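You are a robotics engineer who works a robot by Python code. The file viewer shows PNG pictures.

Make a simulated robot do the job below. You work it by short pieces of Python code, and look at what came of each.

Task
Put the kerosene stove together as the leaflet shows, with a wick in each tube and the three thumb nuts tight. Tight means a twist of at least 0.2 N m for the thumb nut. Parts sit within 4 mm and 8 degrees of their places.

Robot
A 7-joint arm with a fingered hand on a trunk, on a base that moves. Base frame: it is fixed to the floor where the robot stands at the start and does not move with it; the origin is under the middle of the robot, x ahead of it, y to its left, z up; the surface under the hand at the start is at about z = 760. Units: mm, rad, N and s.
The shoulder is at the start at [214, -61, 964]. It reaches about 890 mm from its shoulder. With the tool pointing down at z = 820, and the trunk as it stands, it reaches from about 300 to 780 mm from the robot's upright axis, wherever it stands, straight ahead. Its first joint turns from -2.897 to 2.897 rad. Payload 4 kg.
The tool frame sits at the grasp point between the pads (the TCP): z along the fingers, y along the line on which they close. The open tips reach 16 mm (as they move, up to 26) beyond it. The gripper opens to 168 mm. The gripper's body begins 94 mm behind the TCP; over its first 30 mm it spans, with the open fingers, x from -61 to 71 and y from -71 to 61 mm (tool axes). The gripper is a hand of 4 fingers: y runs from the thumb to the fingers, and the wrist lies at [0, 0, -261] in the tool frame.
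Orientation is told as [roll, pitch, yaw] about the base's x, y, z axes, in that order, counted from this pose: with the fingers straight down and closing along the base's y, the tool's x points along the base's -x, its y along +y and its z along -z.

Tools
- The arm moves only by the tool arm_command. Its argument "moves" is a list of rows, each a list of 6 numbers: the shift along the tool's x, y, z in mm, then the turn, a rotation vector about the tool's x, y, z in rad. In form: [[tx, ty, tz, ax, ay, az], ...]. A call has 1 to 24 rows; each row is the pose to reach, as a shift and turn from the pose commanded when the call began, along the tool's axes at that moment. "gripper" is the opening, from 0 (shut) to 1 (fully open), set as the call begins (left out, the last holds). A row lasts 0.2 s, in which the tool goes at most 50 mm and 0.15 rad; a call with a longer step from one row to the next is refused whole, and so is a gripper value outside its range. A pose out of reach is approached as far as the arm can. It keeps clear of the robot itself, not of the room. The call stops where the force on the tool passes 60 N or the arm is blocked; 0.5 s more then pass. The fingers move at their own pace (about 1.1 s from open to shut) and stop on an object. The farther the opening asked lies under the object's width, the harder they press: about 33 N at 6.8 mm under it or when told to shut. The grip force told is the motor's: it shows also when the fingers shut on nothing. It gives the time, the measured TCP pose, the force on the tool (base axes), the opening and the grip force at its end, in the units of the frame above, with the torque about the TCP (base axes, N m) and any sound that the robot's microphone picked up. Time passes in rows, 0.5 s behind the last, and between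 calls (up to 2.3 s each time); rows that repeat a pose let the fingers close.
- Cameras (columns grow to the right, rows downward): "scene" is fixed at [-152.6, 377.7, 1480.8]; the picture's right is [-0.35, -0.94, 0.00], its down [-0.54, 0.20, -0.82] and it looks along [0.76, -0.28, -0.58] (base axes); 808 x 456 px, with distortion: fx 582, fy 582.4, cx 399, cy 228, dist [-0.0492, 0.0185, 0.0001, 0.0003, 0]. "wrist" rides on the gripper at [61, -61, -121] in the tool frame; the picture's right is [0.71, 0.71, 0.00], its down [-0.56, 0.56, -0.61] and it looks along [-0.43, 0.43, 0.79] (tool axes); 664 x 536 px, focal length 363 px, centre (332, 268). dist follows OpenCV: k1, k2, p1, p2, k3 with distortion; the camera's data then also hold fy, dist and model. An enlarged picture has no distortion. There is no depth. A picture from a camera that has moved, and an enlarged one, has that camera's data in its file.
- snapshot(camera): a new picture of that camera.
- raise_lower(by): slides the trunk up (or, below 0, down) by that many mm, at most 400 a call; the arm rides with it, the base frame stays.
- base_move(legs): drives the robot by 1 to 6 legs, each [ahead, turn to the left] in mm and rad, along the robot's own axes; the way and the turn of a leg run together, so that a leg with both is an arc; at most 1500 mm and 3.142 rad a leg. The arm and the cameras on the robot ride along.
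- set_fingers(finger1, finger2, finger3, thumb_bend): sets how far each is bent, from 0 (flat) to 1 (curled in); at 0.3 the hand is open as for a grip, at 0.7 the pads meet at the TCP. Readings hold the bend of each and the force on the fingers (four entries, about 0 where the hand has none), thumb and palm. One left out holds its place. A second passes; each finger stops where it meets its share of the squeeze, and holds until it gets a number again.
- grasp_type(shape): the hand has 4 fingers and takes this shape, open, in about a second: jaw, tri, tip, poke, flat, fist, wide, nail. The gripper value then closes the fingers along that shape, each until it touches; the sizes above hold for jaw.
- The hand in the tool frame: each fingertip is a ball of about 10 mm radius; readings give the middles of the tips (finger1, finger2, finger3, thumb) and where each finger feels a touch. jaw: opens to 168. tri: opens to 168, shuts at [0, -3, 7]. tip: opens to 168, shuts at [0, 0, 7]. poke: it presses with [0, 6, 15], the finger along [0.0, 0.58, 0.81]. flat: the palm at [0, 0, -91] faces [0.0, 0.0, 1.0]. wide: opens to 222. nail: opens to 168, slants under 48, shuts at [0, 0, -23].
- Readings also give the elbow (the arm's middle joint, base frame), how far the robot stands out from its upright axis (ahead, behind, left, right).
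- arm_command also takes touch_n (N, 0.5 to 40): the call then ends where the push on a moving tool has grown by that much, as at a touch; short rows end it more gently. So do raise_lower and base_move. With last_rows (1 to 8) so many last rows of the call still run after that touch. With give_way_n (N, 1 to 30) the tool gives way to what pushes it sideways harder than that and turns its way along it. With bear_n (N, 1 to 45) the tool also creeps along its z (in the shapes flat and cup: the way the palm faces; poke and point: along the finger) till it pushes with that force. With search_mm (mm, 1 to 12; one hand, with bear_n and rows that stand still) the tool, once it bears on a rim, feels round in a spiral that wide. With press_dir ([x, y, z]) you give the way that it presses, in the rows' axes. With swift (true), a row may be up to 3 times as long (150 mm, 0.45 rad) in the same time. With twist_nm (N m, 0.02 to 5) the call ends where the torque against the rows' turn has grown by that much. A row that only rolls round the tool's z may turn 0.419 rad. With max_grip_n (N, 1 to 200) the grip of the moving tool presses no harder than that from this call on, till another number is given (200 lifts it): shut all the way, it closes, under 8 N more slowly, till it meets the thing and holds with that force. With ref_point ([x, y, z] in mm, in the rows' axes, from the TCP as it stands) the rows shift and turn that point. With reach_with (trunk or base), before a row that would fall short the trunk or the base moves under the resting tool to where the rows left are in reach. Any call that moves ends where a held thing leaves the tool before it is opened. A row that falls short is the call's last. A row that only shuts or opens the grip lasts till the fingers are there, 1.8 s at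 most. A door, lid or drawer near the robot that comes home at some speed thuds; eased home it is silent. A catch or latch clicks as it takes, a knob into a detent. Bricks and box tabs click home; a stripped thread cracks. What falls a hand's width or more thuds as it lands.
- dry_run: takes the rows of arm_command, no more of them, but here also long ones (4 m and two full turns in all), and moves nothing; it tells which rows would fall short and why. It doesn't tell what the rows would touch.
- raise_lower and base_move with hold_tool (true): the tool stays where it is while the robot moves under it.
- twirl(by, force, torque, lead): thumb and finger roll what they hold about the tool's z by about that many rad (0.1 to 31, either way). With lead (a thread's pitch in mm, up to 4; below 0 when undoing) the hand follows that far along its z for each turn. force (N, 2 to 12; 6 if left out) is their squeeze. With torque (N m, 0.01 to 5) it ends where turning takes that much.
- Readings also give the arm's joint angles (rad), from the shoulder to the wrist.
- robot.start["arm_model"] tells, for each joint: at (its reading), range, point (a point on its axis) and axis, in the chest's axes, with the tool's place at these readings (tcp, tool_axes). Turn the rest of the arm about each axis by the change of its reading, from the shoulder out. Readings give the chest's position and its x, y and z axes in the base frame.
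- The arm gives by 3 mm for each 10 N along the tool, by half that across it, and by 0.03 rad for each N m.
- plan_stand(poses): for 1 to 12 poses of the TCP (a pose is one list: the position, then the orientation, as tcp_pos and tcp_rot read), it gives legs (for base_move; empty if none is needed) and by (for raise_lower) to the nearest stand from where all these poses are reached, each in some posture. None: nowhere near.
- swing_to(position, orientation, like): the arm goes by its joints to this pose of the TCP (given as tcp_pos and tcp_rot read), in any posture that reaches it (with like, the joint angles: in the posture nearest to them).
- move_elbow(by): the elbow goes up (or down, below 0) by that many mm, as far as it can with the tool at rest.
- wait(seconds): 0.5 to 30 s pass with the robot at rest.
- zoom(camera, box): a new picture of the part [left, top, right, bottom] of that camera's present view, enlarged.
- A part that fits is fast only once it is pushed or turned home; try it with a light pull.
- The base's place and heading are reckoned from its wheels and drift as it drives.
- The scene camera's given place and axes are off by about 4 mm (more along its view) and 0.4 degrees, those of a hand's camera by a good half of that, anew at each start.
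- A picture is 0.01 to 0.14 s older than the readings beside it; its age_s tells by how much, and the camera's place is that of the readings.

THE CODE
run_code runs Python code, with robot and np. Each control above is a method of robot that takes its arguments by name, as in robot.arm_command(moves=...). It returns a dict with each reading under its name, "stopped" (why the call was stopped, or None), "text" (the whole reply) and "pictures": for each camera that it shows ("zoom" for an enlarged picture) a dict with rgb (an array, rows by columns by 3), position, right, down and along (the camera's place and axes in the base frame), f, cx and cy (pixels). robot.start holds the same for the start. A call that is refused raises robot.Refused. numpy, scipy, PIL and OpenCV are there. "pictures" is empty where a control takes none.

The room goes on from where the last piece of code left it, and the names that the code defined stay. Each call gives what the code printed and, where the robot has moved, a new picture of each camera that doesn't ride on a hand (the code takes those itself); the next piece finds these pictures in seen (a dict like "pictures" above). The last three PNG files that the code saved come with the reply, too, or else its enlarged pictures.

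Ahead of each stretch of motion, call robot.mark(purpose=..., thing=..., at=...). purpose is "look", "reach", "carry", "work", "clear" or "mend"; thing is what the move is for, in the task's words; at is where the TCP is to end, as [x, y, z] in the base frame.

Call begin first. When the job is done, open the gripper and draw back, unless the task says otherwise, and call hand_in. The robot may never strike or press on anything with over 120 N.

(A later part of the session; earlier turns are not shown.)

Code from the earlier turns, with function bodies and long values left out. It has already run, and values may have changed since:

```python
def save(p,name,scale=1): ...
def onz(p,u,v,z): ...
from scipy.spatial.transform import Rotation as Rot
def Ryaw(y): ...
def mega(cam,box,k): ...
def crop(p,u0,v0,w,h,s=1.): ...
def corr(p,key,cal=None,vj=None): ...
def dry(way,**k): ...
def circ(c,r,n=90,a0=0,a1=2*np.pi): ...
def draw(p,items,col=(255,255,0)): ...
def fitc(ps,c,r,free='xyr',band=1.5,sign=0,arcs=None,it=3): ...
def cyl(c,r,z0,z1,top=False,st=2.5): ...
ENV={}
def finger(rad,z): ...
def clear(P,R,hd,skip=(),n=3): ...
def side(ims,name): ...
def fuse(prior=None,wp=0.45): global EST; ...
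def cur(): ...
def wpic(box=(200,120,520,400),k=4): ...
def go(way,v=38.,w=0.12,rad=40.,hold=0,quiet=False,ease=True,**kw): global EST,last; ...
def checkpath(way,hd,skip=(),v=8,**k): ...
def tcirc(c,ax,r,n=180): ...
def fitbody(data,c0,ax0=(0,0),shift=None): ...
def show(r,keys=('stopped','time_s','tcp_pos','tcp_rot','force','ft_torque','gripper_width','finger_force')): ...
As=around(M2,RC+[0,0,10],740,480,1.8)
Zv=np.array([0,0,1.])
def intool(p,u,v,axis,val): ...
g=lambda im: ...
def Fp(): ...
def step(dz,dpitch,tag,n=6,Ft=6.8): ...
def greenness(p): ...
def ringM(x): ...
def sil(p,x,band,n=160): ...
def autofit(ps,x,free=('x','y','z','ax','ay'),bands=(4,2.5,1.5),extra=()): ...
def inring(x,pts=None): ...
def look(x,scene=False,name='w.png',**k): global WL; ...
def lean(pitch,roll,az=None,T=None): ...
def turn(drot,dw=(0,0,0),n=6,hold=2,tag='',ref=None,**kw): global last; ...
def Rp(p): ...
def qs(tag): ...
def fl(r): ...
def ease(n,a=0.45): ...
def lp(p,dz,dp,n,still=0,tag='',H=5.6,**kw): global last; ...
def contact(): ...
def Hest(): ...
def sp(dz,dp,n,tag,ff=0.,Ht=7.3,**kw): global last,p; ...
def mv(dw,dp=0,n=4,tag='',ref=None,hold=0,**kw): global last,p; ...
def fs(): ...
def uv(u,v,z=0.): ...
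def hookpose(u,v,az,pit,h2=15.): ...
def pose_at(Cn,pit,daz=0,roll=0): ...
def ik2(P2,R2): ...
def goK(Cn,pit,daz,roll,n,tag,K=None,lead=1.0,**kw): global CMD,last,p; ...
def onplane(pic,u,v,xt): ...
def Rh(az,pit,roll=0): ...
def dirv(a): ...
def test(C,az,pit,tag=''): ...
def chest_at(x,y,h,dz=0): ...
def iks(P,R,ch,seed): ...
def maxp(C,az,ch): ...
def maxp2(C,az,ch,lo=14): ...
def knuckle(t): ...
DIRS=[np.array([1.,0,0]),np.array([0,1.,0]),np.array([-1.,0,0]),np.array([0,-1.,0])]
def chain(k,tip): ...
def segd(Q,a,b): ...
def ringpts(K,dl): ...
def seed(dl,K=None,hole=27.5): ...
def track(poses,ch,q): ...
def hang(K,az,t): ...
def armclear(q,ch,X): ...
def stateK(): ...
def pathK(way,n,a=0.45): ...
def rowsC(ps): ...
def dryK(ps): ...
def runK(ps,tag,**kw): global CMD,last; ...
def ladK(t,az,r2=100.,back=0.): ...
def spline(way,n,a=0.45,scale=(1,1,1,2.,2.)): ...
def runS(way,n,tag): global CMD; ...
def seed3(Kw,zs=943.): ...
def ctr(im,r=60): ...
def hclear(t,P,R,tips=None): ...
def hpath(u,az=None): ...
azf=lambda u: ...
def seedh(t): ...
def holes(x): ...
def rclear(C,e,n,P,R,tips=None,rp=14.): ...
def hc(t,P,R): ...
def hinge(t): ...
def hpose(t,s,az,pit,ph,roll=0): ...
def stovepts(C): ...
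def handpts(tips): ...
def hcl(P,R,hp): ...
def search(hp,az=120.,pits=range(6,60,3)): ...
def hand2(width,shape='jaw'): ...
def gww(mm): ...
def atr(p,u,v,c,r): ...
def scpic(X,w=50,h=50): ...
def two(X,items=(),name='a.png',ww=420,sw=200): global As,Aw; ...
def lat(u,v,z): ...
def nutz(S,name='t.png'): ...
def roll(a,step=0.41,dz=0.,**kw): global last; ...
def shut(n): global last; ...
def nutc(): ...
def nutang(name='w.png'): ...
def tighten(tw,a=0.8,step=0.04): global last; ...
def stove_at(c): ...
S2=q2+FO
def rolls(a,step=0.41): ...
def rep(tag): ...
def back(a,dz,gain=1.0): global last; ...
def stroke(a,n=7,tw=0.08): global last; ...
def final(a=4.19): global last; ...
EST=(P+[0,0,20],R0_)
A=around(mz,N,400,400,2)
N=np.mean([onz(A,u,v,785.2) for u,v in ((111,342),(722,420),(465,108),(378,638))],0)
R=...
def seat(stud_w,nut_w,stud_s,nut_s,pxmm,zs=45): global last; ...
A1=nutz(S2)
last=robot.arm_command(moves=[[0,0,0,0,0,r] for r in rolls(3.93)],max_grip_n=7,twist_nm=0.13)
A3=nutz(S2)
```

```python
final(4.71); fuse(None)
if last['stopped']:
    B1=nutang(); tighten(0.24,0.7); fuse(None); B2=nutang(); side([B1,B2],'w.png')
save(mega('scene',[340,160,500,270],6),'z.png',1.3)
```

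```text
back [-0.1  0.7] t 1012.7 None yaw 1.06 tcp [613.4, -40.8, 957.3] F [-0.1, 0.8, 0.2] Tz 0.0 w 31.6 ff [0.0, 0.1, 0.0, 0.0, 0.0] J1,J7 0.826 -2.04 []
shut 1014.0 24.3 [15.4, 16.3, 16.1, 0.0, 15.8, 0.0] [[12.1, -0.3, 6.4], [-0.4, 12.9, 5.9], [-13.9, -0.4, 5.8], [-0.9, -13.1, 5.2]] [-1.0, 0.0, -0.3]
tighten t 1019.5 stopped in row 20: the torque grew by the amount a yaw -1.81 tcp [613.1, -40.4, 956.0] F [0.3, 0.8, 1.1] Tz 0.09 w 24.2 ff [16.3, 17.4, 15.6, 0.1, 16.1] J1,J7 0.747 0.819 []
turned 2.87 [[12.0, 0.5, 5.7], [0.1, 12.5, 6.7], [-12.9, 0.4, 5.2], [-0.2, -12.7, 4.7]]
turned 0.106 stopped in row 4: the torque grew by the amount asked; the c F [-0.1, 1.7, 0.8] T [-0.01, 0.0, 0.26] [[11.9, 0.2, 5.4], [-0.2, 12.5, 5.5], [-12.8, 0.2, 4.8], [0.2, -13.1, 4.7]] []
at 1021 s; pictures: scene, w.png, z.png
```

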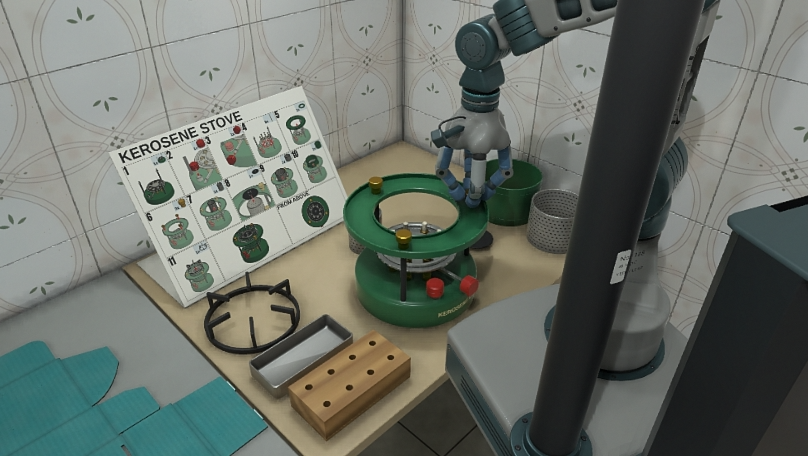

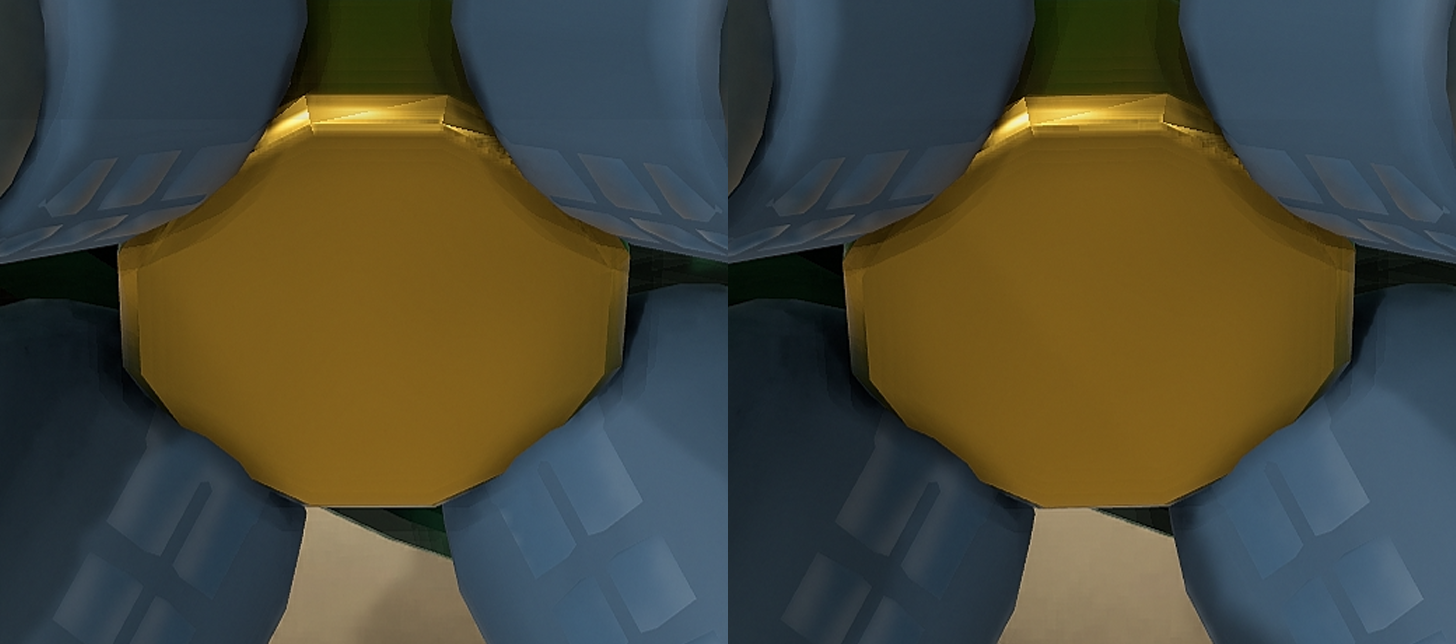

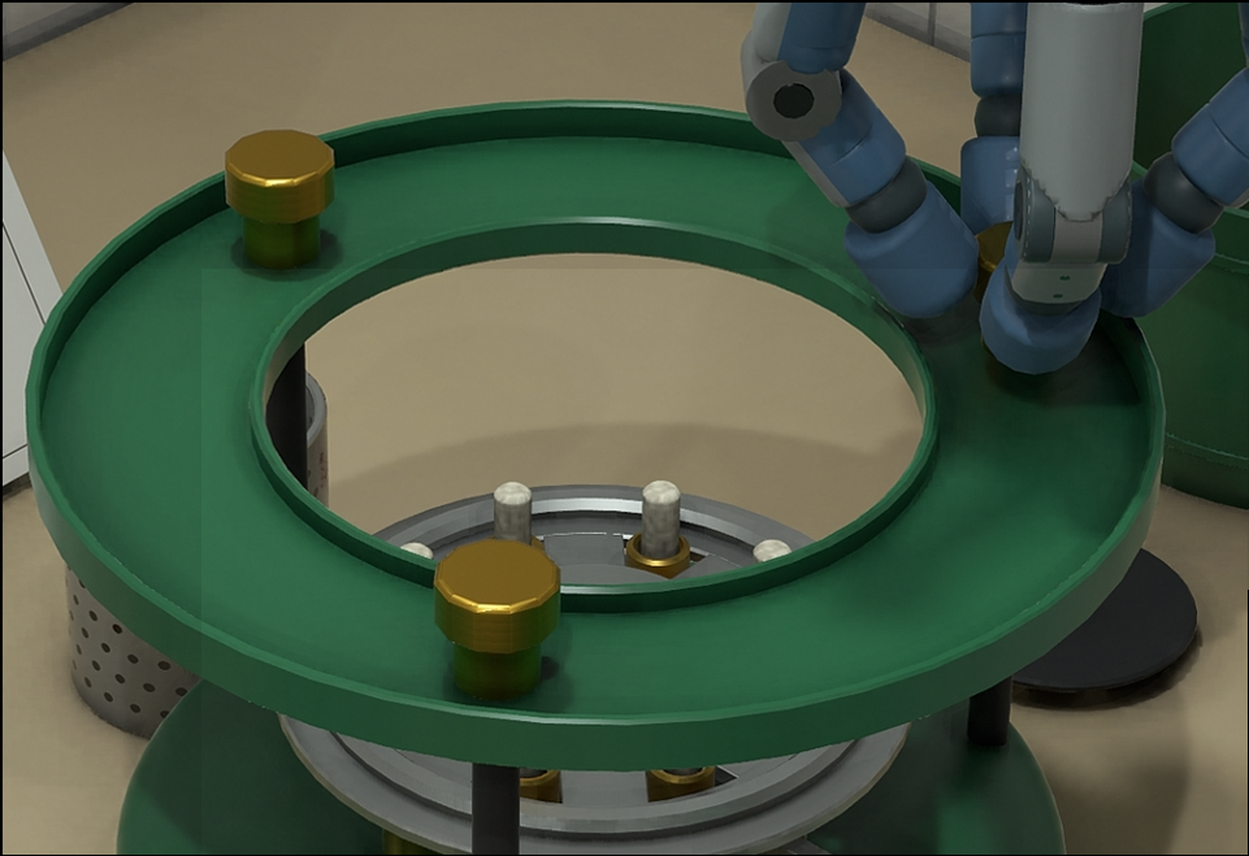

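```python
tighten(0.25,0.24); fuse(None)
save(mega('scene',[440,140,600,290],6),'z.png',1.3)
```

```text
turned 0.229 None F [1.3, 2.3, 0.2] T [0.01, -0.01, 0.41] [[12.5, -0.6, 6.1], [0.1, 12.0, 6.8], [-13.3, -0.9, 4.3], [-0.5, -13.5, 5.5]] []
at 1023 s; pictures: scene, z.png
```

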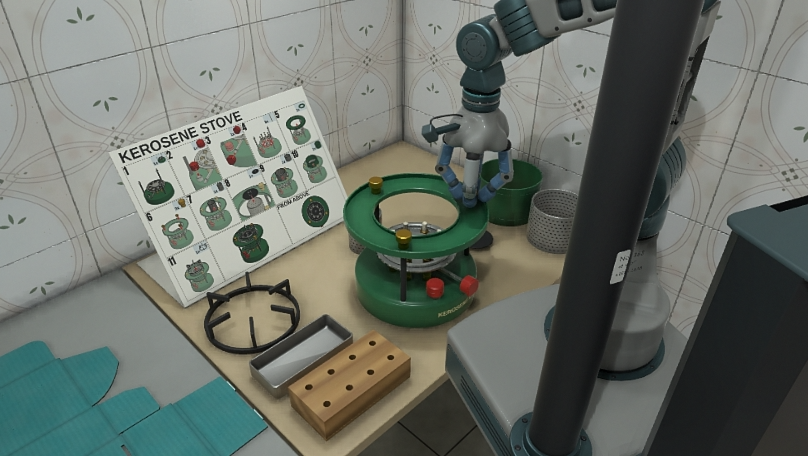

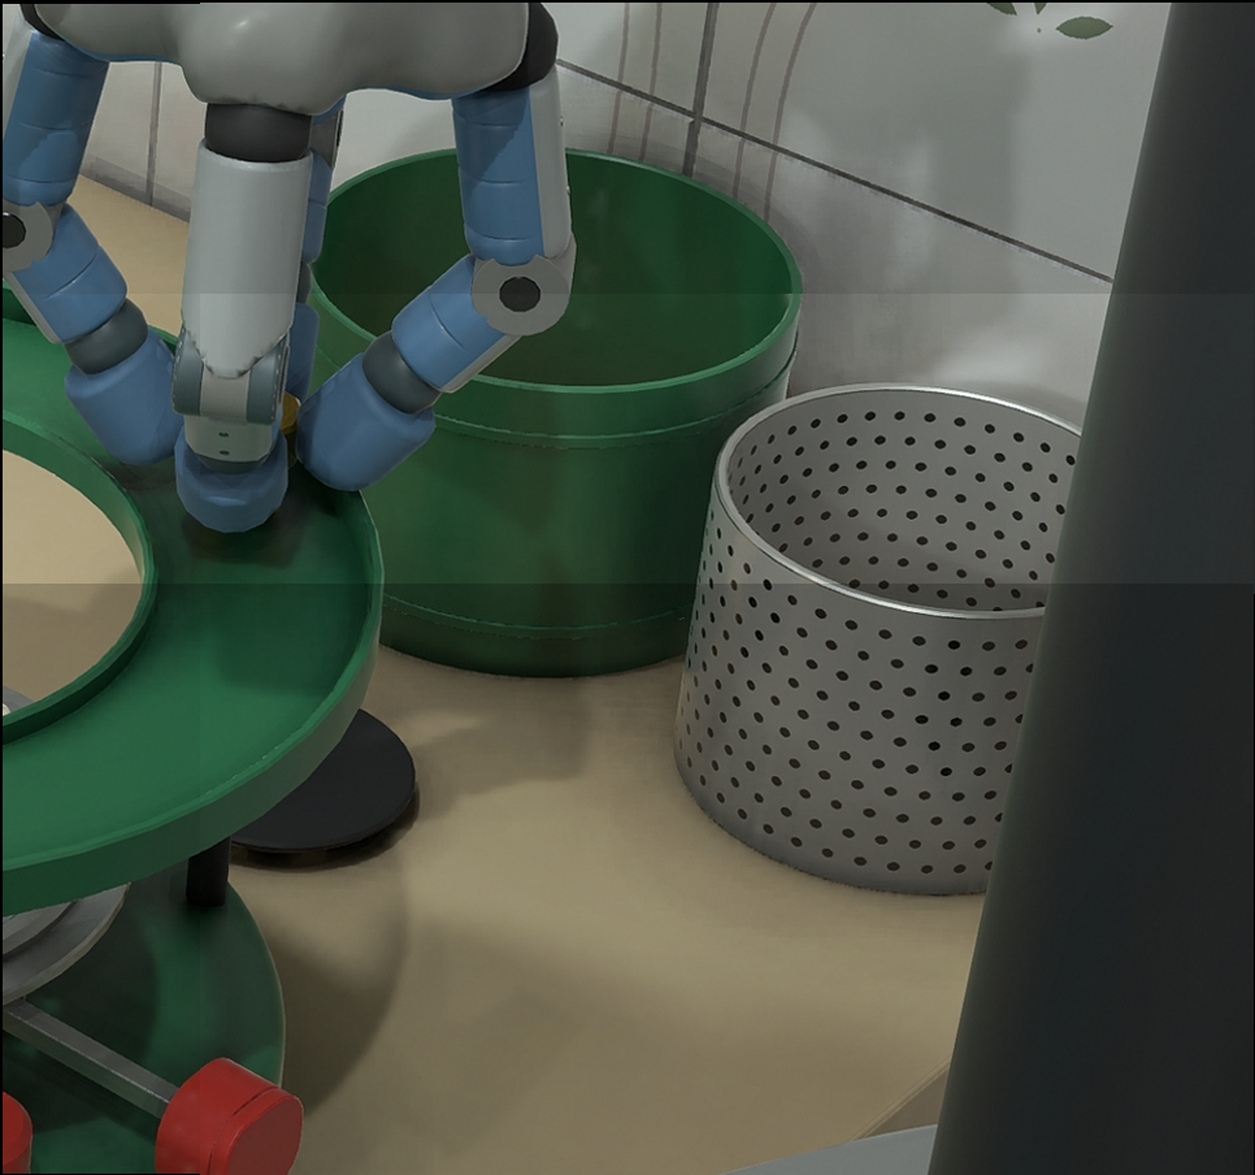

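```python
CS=np.array([619.6,59.2,0]); stove_at(CS); ENV['nut2']=cyl([613,-40.6],12.7,927,952.5,True)
def hand3(width):
    out=[]
    for k,nm in enumerate(('f1','f2','f3','th')):
        c=chain(k,DIRS[k]*(width/2+10)+[0,0,7]); c2=[DIRS[k]*q[0]+[0,0,q[1]] for q,r in finger(width/2+10,7)]
        for s in np.linspace(0,1,10): out+=[(nm,list(c[0]*(1-s)+c[1]*s),12.),(nm,list(c[1]*(1-s)+c[2]*s),11.)]
        out+=[(nm,list(q),11.5) for q in c2]
    out+=[('palm',[40*np.cos(a),40*np.sin(a),z],17) for a in np.arange(16)*np.pi/8 for z in (-110,-120,-132)]+[('palm',[0,0,-115],24),('cam',[66,-66,-130],22),('cam',[45,-45,-145],14)]
    out+=[('wrist',[0,0,z],40) for z in (-160,-190,-220,-261)]
    return out
def Rlean(yaw,az,deg):
    """fingers down, turned by yaw, the wrist leaning toward azimuth az"""
    return Rot.from_rotvec(np.cross(Zv,dirv(az))*np.radians(deg)).as_matrix()@Ryaw(np.radians(yaw))
IC=np.array([780,110.5,843.5]); azs=np.degrees(np.arctan2(*(IC-CS)[1::-1])); print(azs)
for ln in (0,5,8,12):
    for yaw in (azs-135,azs-45):
        R=Rlean(yaw,azs,ln); G=IC-[0,0,11]; P=G-R@np.array([0,0,7.])
        print(ln,round(yaw),[clear(P,R,hand3(w_),skip=('inner','table'),n=2) for w_ in (66,82)])
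```

```text
17.735598454003657
0 -117 [[(-2.2, 'ring', 'palm'), (3.3, 'nut0', 'palm')], [(-2.2, 'ring', 'palm'), (3.3, 'nut0', 'palm')]]
0 -27 [[(-2.2, 'ring', 'palm'), (1.5, 'nut0', 'cam')], [(-2.2, 'ring', 'palm'), (1.5, 'nut0', 'cam')]]
5 -117 [[(4.8, 'ring', 'f3'), (13.6, 'nut0', 'palm')], [(3.9, 'ring', 'th'), (13.6, 'nut0', 'palm')]]
5 -27 [[(3.7, 'nut0', 'cam'), (4.8, 'ring', 'th')], [(3.7, 'nut0', 'cam'), (3.9, 'ring', 'f1')]]
8 -117 [[(8.2, 'ring', 'th'), (19.7, 'nut0', 'palm')], [(6.9, 'ring', 'th'), (18.6, 'tank', 'th')]]
8 -27 [[(7.0, 'nut0', 'cam'), (8.2, 'ring', 'f1')], [(6.9, 'ring', 'f1'), (7.0, 'nut0', 'cam')]]
12 -117 [[(12.6, 'ring', 'f3'), (23.1, 'tank', 'th')], [(11.0, 'ring', 'f3'), (20.5, 'tank', 'th')]]
12 -27 [[(11.8, 'nut0', 'cam'), (12.6, 'ring', 'th')], [(11.0, 'ring', 'th'), (11.8, 'nut0', 'cam')]]
at 1023 s; pictures: none, as the robot has not moved
```

```python
P,R0_=cur(); R=Rlean(-117,azs,10); o=dirv(azs); G=IC-[0,0,11]; PG=G-R@np.array([0,0,7.]); print(PG)
way=[(P+[0,0,40],R0_),(np.r_[PG[:2],1005]+o*28,R),(np.r_[PG[:2],890]+o*24,R),(np.r_[PG[:2],866]+o*8,R)]
hd=hand3(84)
checkpath(way,hd,skip=('table','nut2'),rad=25); checkpath(way+[(np.r_[PG[:2],856]+o*2,R),(PG,R)],hd,skip=('table','nut2'),rad=12); dry(way+[(PG,R)],rad=25)
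print([clear(np.r_[PG[:2],z]+o*d,R,hd,skip=('table',),n=2) for z,d in ((866,8),(862,4),(858,2),(850,1))])
```

```text
[781.16 110.87 839.39]
clearance {'ring': (5.7, 'th', [789.0, 113.0, 866.0]), 'inner': (12.4, 'th', [789.0, 113.0, 866.0])}
clearance {'ring': (4.4, 'th', [783.0, 112.0, 855.0]), 'inner': (5.5, 'f3', [782.0, 111.0, 847.0])}
every row is in reach
[[(5.7, 'ring', 'th'), (12.4, 'inner', 'th')], [(3.2, 'ring', 'th'), (9.3, 'inner', 'f1')], [(3.0, 'ring', 'th'), (7.5, 'inner', 'f2')], [(5.2, 'ring', 'th'), (6.0, 'inner', 'f3')]]
at 1023 s; pictures: scene
```

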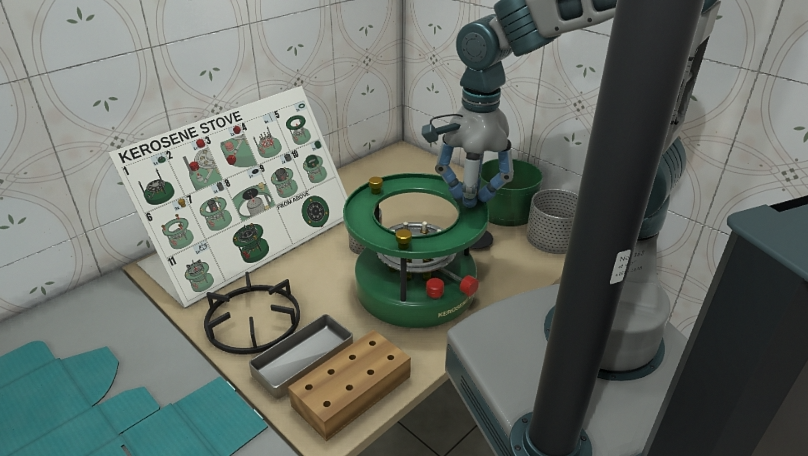

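```python
R=Rlean(-117,azs,12); PG=G-R@np.array([0,0,7.])
way=[(P+[0,0,42],R0_),(np.r_[PG[:2],1005]+o*28,R),(np.r_[PG[:2],892]+o*26,R),(np.r_[PG[:2],867]+o*12,R)]
checkpath(way,hd,skip=('table','nut2'),rad=25)
robot.mark(purpose='clear',thing='thumb nut',at=fl(P+[0,0,40]))
last=robot.arm_command(moves=[[0]*6,[0,0,-6,0,0,0],[0,0,-20,0,0,0]],gripper=gww(44)); EST=(P+[0,0,20],R0_); print(last['stopped'],last['finger forces'])
robot.mark(purpose='reach',thing='inner perforated cylinder',at=fl(PG))
go(way,rad=25,gripper=gww(84)); print(last['joint angles'],last['fingertips'],[l for l in last['text'].split('\n') if l.startswith(('heard','out of','the '))])
mw=corr(wpic((150,100,500,420),4),'Wx'); save(draw(mw,[circ(IC,33.7,60),circ(np.r_[IC[:2],760.7],33.7,60)]),'w.png',0.9)
```

```text
clearance {'ring': (11.3, 'th', [793.0, 115.0, 867.0]), 'inner': (13.4, 'th', [793.0, 115.0, 867.0])}
None [0.0, 0.0, 0.1, 0.0, 0.0, 0.1]
est [795.44 108.07 865.92] [-0.15, -0.153, -2.052] stopped=None | time_s=1028.3 | force=[0.1, -0.6, 0.5] | ft_torque=[0.01, -0.04, 0.02] | gripper_width=83.5 | finger_force=0.1
[0.401, -0.904, 0.897, 1.15, -0.168, 1.3, 1.175] [[50.9, 0.1, 7.2], [-0.5, 51.3, 6.8], [-51.5, 0.0, 5.8], [0.4, -50.7, 7.4]] []
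at 1028 s; pictures: scene, w.png
```

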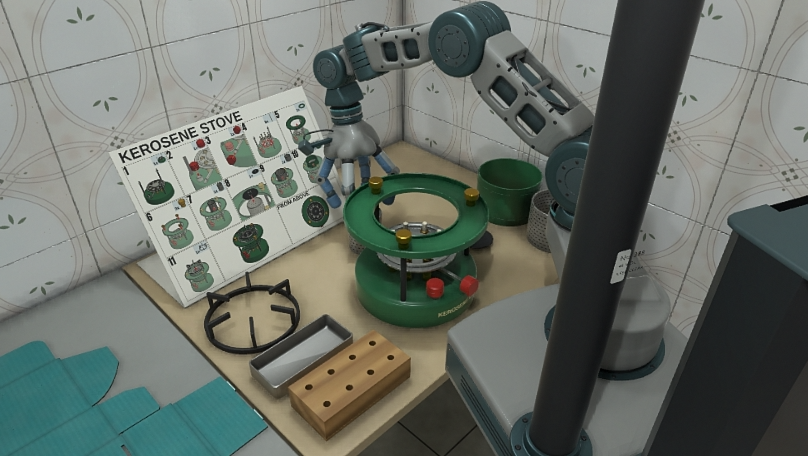

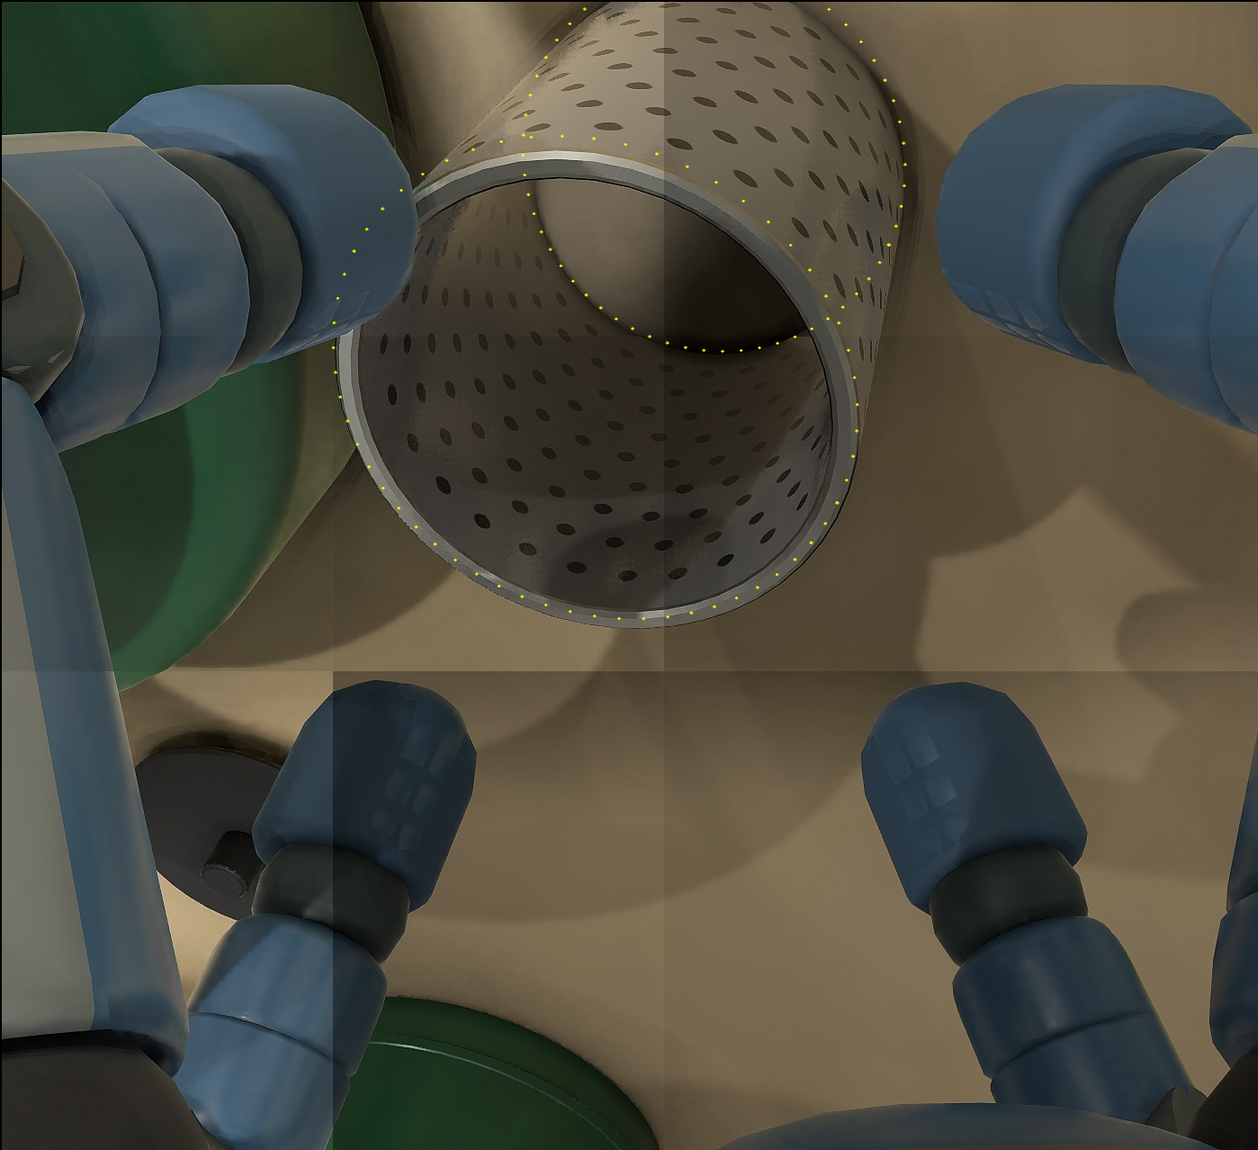

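```python
def circfit(X):
    A_=np.c_[2*X[:,:2],np.ones(len(X))]; s=np.linalg.lstsq(A_,(X[:,:2]**2).sum(1),rcond=None)[0]; return np.r_[s[:2],np.sqrt(s[2]+s[:2]@s[:2])]
s=1/0.9
for zb in (760.7,): print('foot inner',circfit(np.array([onz(mw,u*s,v*s,zb) for u,v in ((536,185),(545,235),(578,287),(650,337),(730,354),(800,337))])))
for zt in (842,844,846,848):
    xo=fitc(mw,[780.3,109+(zt-843.5)*0.7,zt],33.3,'xyr',band=1.6,sign=-1,arcs=[(np.radians(150),np.radians(400))])
    print(zt,'outer',circfit(np.array([onz(mw,u*s,v*s,zt) for u,v in ((337,360),(380,495),(500,595),(640,628),(800,570),(858,440),(820,295),(690,178),(560,150),(440,178))])).round(2),'inner',circfit(np.array([onz(mw,u*s,v*s,zt) for u,v in ((358,360),(398,480),(510,576),(640,606),(785,555),(833,440),(800,312),(680,202),(560,177),(450,202))])).round(2))
```

```text
foot inner [780.78 108.32  32.07]
842 outer [780.6  108.01  34.26] inner [780.63 108.52  30.92]
844 outer [780.79 109.32  33.77] inner [780.82 109.83  30.48]
846 outer [780.98 110.64  33.28] inner [781.01 111.14  30.04]
848 outer [781.17 111.95  32.79] inner [781.2  112.44  29.6 ]
at 1028 s; pictures: none, as the robot has not moved
```

```python
IC=np.array([780.7,108.4,842.3]); ENV['inner']=cyl(IC,34,761,842.3); G=IC-[0,0,11]; PG=G-R@np.array([0,0,7.])
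way=[(np.r_[PG[:2],855]+o*5,R),(np.r_[PG[:2],847]+o*1.5,R),(PG,R)]
checkpath(way,hd,skip=('table',),rad=5,v=3)
go(way,v=7,rad=5,touch_n=3)
if not last['stopped']: shut(12); fuse(EST[0])
mw=corr(wpic((150,150,500,470),4),'Wx'); save(draw(mw,[circ(IC,34.1,60),circ(np.r_[IC[:2],760.7],31.5,60)]),'w.png',0.7)
```

```text
clearance {'ring': (7.6, 'th', [787.0, 110.0, 855.0]), 'inner': (5.4, 'f3', [783.0, 109.0, 844.0])}
est [782.27 109.71 837.94] [-0.149, -0.144, -2.031] stopped=None | time_s=1030.9 | force=[-0.7, -0.1, 0.9] | ft_torque=[0.01, 0.03, 0.0] | gripper_width=83.5 | finger_force=0.1
shut 1032.2 63.4 [8.8, 9.9, 9.8, 0.0, 11.0, 0.0] [[33.1, -0.1, 8.1], [0.0, 35.0, 7.5], [-35.8, -0.2, 5.6], [-0.6, -34.7, 6.4]] [-0.5, -0.7, -0.5]
at 1032 s; pictures: scene, w.png
```

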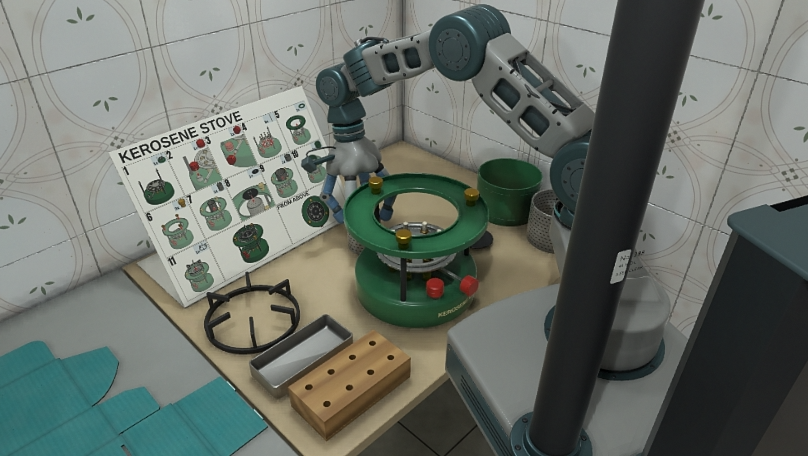

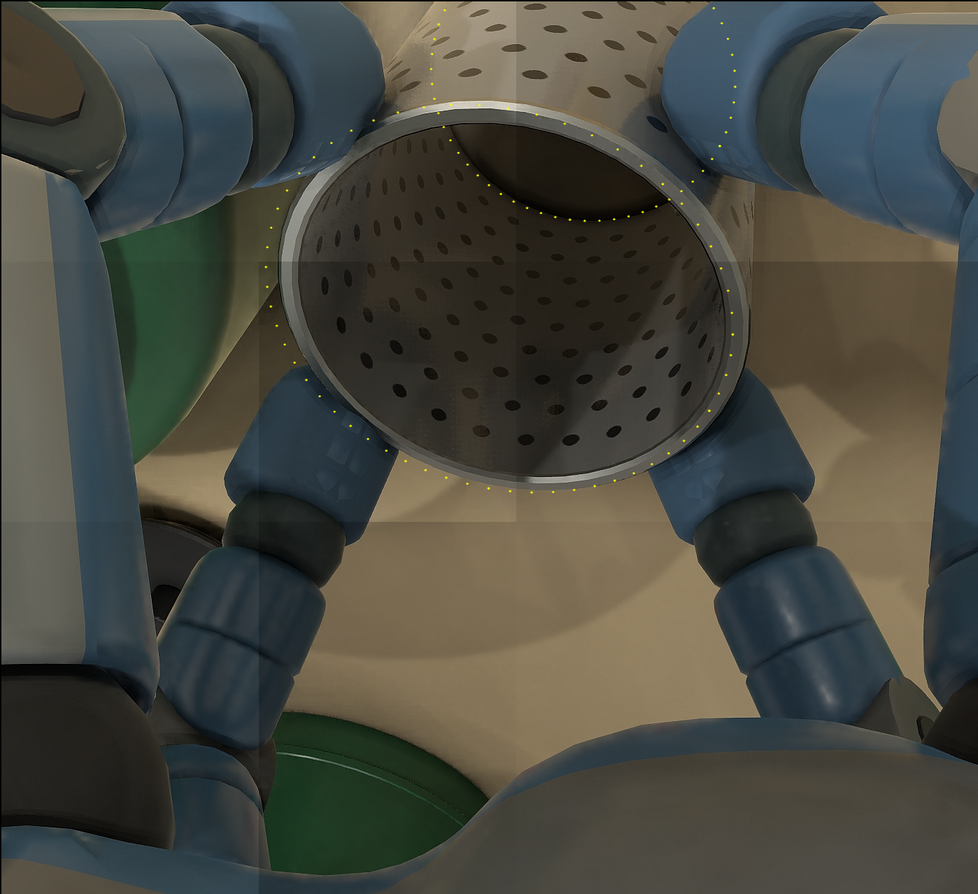

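```python
CS=np.array([618.8,59.3,0]); P,R=cur(); off=P-np.r_[IC[:2]+[0.8,0.2],760.7]; print(off)
held=[('held',list(R.T@(q-P)),1.) for z in np.linspace(761,842,9) for q in circ([IC[0],IC[1],z],33.5,24)]
tgt=CS+[0,0,892]+off
way=[(P+o*8+[0,0,8],R),(P+o*26+[0,0,26],R),(np.r_[P[:2],1052]+o*22,R),(np.r_[tgt[:2],1052],R),(tgt,R)]
ENV['tubes']=np.vstack([cyl(CS+45*dirv(a),4.5,858,881,True) for a in np.arange(8)*45+4.])
checkpath(way,hand3(66)+held,skip=('table','inner')+tuple(f'W{i}' for i in range(8)),rad=25); dry(way,rad=25)
robot.mark(purpose='carry',thing='inner perforated cylinder',at=fl(CS+[0,0,858.5]+off))
go(way,rad=25); print(last['touch'],last['finger forces'],last['joint angles'])
mw=corr(wpic((130,40,530,470),3),'Wx'); ms=scpic(CS+[0,0,915],130,110); P,R=cur()
it=[circ(P-off,34.1,60),circ(P-off+[0,0,81.6],34.1,60),circ(CS+[0,0,867.4],29.5,40),circ(CS+[0,0,932.4],73.1,90)]
save(draw(mw,it),'w.png'); save(draw(ms,it),'z.png',1.5)
```

```text
[ 0.9   1.53 77.12]
clearance {'tubes': (12.1, 'held', [620.0, 61.0, 969.0])}
every row is in reach
est [620.35  61.14 968.47] [-0.149, -0.147, -2.029] stopped=None | time_s=1036.2 | force=[0.5, -0.1, -1.3] | ft_torque=[0.0, -0.02, -0.03] | gripper_width=63.9 | finger_force=11.7
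[[34.2, -0.1, 6.9], [-0.1, 36.4, 6.6], [-35.0, 0.3, 4.6], [0.3, -33.8, 6.0]] [10.1, 11.6, 10.3, 0.1, 11.5, 0.0] [0.658, -1.33, 0.253, 1.82, -0.251, 1.253, 1.396]
at 1036 s; pictures: scene, w.png, z.png
```

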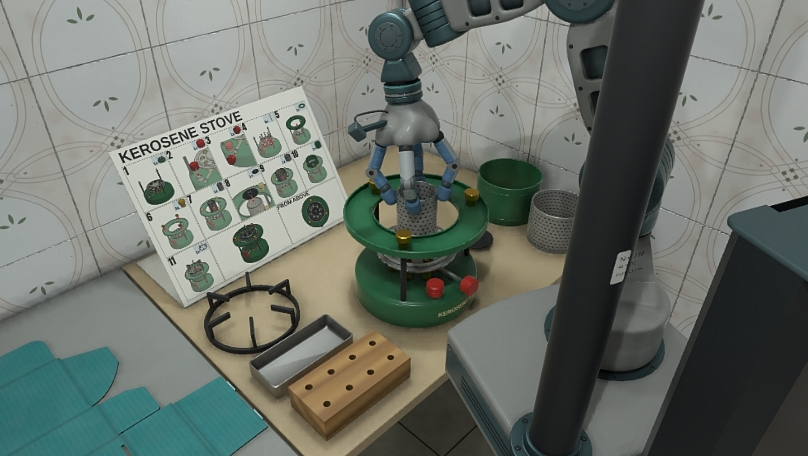

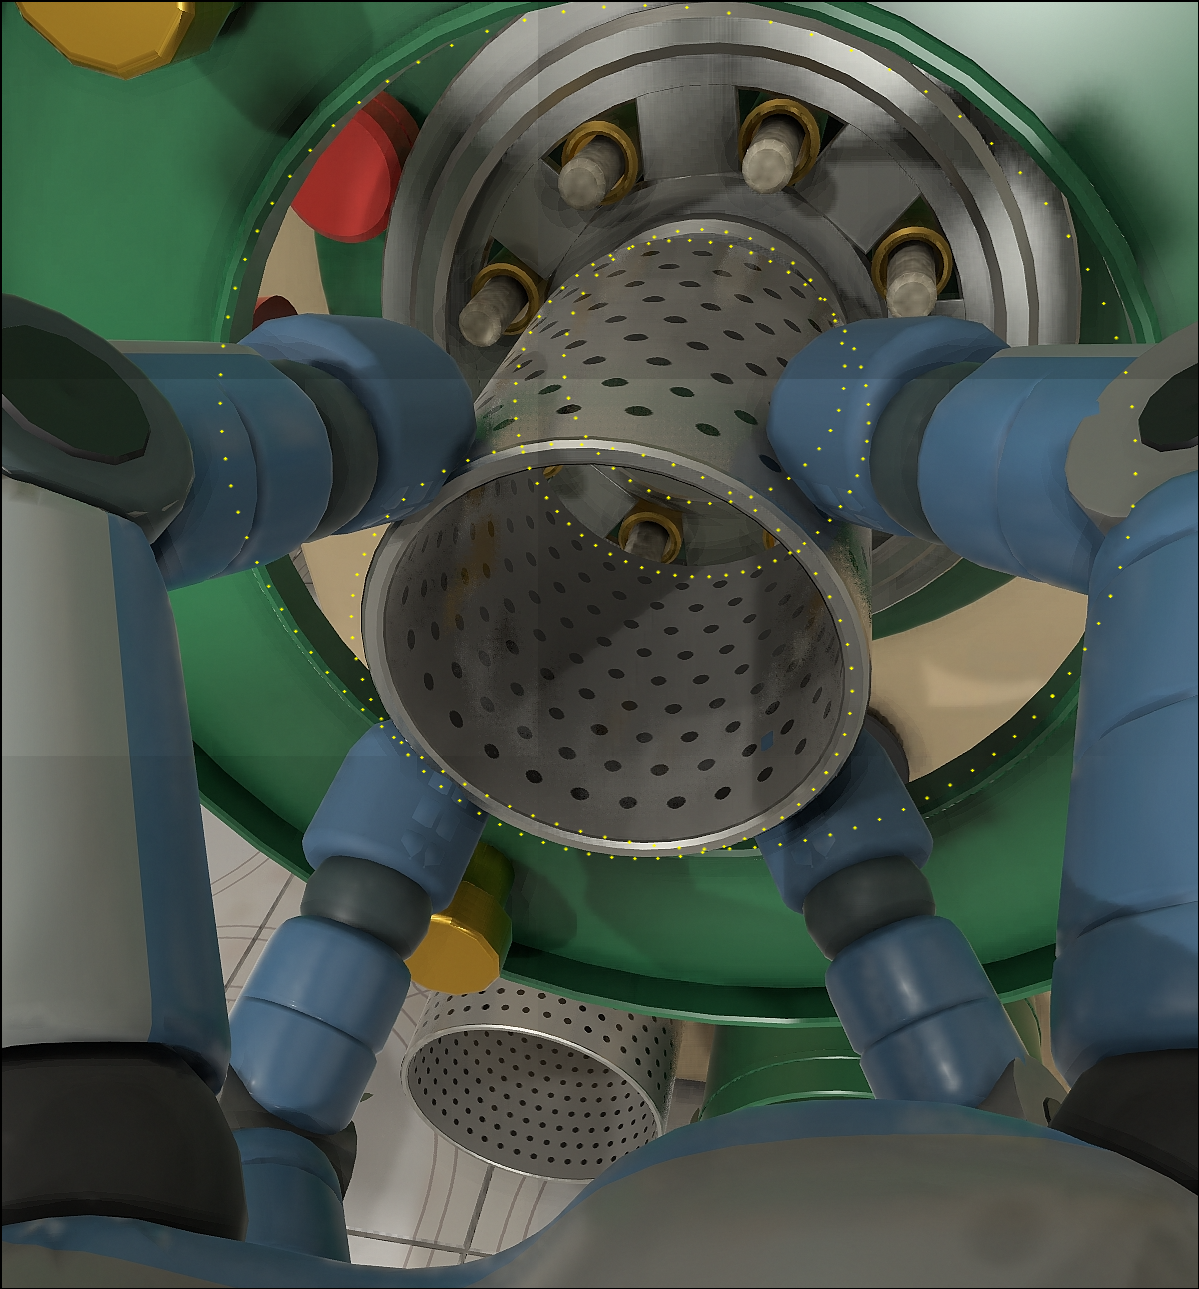

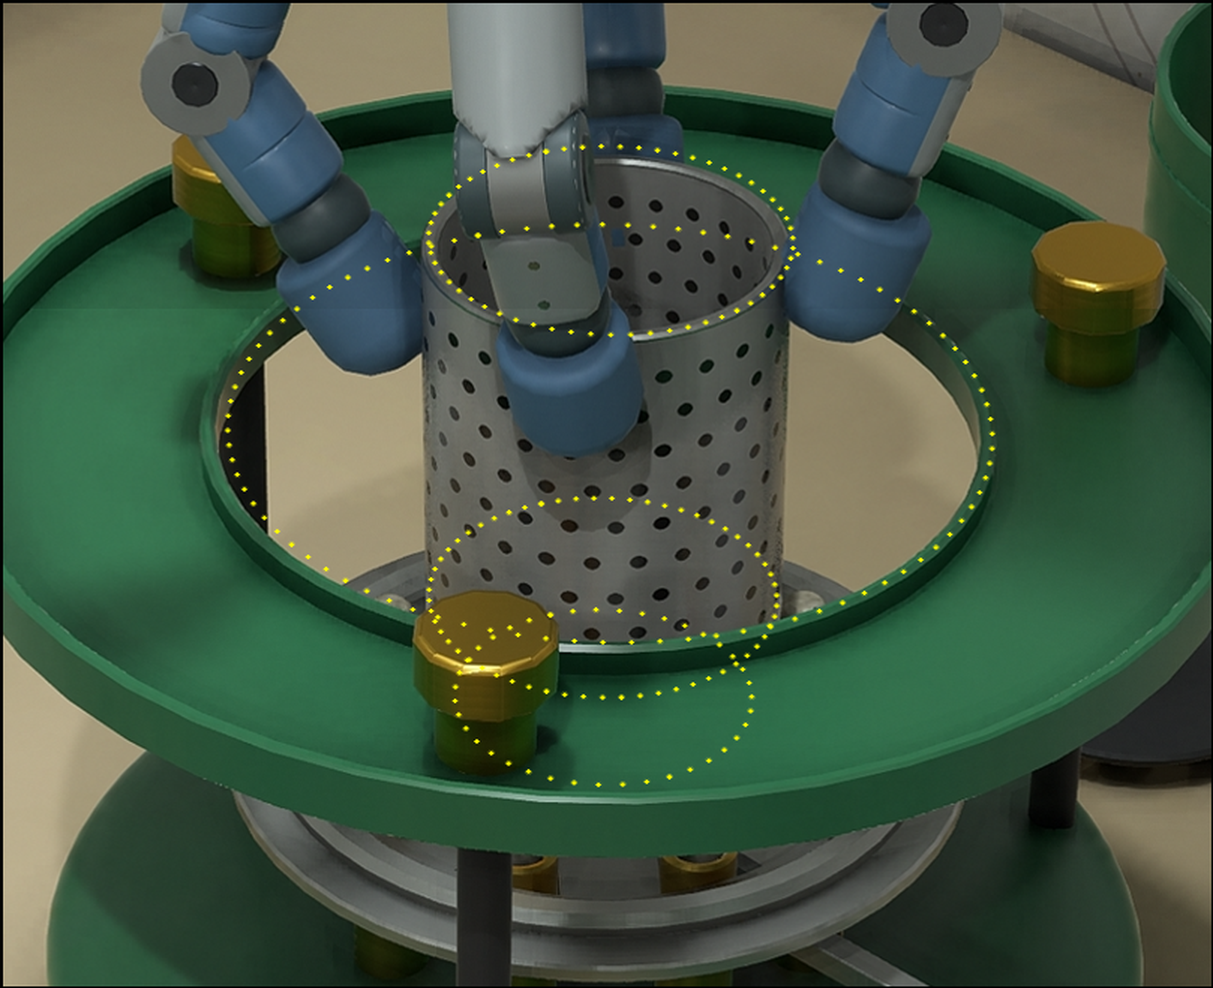

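```python
cs=[]
for u,v in ((598,160),(780,137),(911,263),(505,300),(650,533)):
    X=onz(mw,u,v,862.3); cs.append(X)
cs=np.array(cs); cf=circfit(cs); print('tubes',cf,np.linalg.norm(cs[:,:2]-cf[:2],axis=1))
x,e,n=fitc(mw,[cf[0],cf[1],863.5],64,'xyr',band=2,arcs=[(np.radians(50),np.radians(190))]); print('rib outer',x,e,n)
top,ax=fitbody([(mw,0.5,34.1,[(362,630),(400,740),(500,825),(640,856),(790,815),(869,680),(830,555),(700,462),(580,440),(470,460)]),(mw,81.6,34.1,[(590,265),(640,240),(695,234),(760,250),(810,287),(835,320)]),(mw,81.6,31.,[(565,500),(600,540),(650,562),(700,570),(750,563),(790,548)])],P-off+[0,0,81.6])
bot=top-81.6*ax; print('bottom',bot)
it=[tcirc(top,ax,34.1,70),tcirc(bot,ax,34.1,70),tcirc(bot,ax,31,70)]+[circ(c,7.3,20) for c in cs]+[circ([cf[0],cf[1],867.4],29.5,50),circ([cf[0],cf[1],858.5],29.5,50),circ([cf[0],cf[1],863.5],57,70)]
A=crop(mw,400,20,620,620,1.8); save(draw(A,it),'w.png')
```

```text
tubes [618.73  61.07  44.71] [44.54 44.92 44.61 44.76 44.73]
rib outer [619.15  59.4  863.5   64.27] 0.04 72
top [621.01  61.69 974.8 ] axis [0.016, 0.019, 1.0] shift [0. 0. 0.] rms 0.61
bottom [619.66  60.19 893.23]
at 1036 s; pictures: w.png
```

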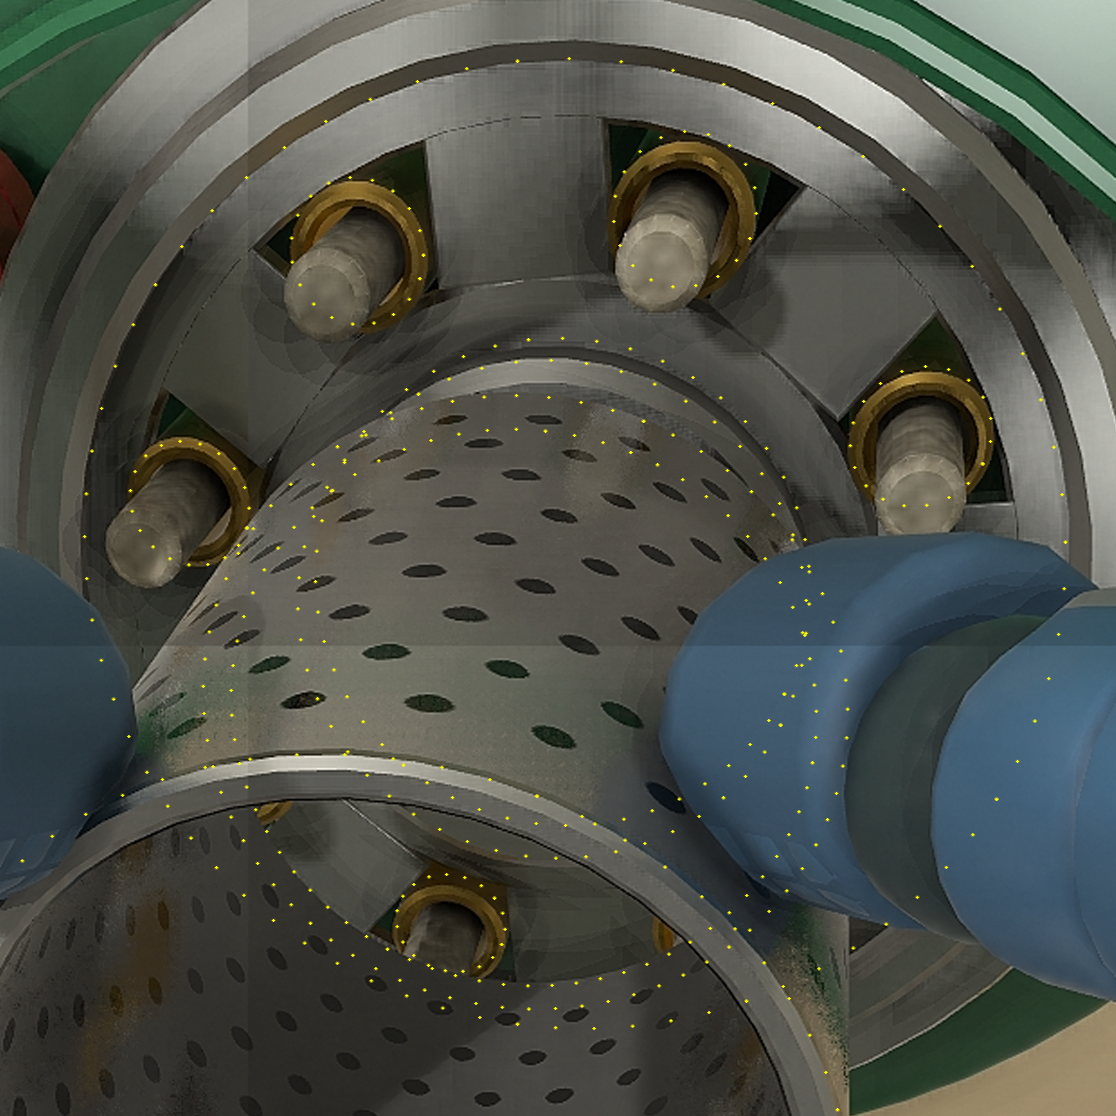

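```python
P,R=cur(); d=np.array([-0.7,0.1,0])
go([(P+d-[0,0,20],R)],v=12,quiet=True); go([(P+d-[0,0,39],R)],v=3,ease=False,touch_n=3)
print('down',P[2]-cur()[0][2],last['touch'])
save(scpic(CS+[0,0,900],130,130),'z.png',1.4)
```

```text
est [619.01  60.4  936.86] [-0.147, -0.144, -2.03] stopped=stopped in row 6: the force on the tool changed by as much a | time_s=1039.2 | force=[-0.1, -0.2, 1.4] | ft_torque=[-0.02, -0.06, 0.02] | gripper_width=63.9 | finger_force=11.6
down 31.611197027342314 [[34.4, 0.9, 6.9], [-0.4, 35.9, 7.2], [-35.1, 0.1, 5.9], [-0.2, -33.9, 5.1]]
at 1039 s; pictures: scene, z.png
```

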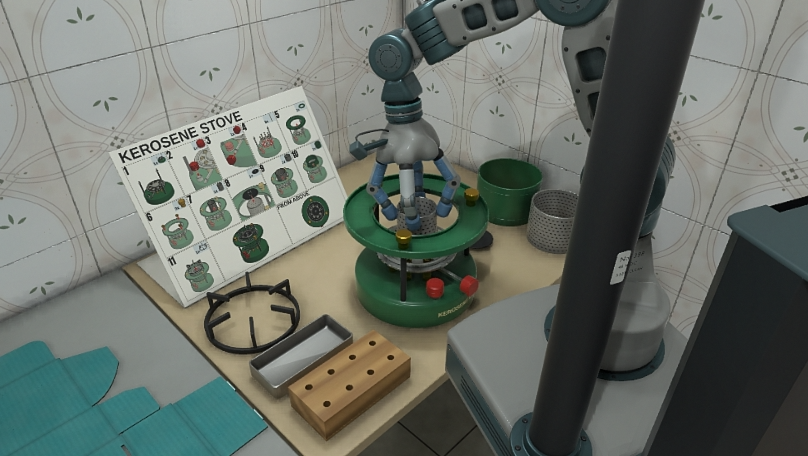

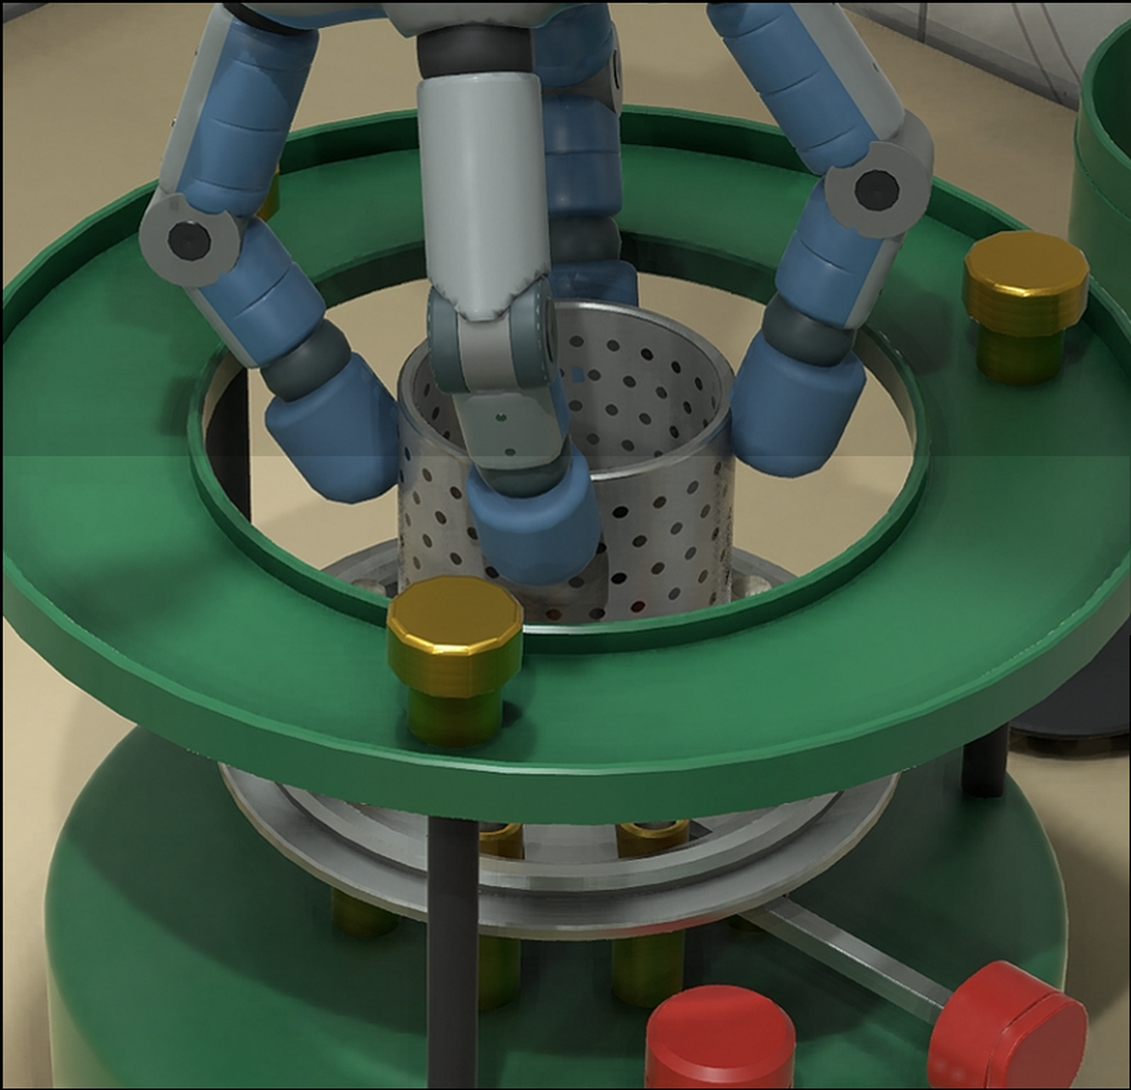

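```python
P,R=cur(); dz=R.T@np.array([0,0,-1.])
last=robot.arm_command(moves=[fl(np.r_[dz*k,0,0,0]) for k in (1.5,3,4.5,6,7)],touch_n=10); fuse(None); show(last); print(P[2]-cur()[0][2],last['touch'])
mw=corr(wpic((230,60,470,300),4),'Wx'); P,R=cur()
it=[circ([619,60.2,858.5],34.1,70),circ([619,60.2,940.1],34.1,70)]
save(draw(mw,it),'w.png',1.1)
```

```text
stopped=stopped in row 5: the force on the tool changed by as much a | time_s=1040.8 | tcp_pos=[619.2, 59.6, 936.7] | tcp_rot=[-0.146, -0.145, -2.03] | force=[-0.1, -1.3, 2.5] | ft_torque=[0.04, -0.09, -0.02] | gripper_width=64.6 | finger_force=12.5
0.48957080743525694 [[32.8, 0.0, 7.1], [-0.1, 35.7, 7.1], [-35.0, -0.8, 5.8], [-0.6, -34.4, 4.4]]
at 1041 s; pictures: scene, w.png
```

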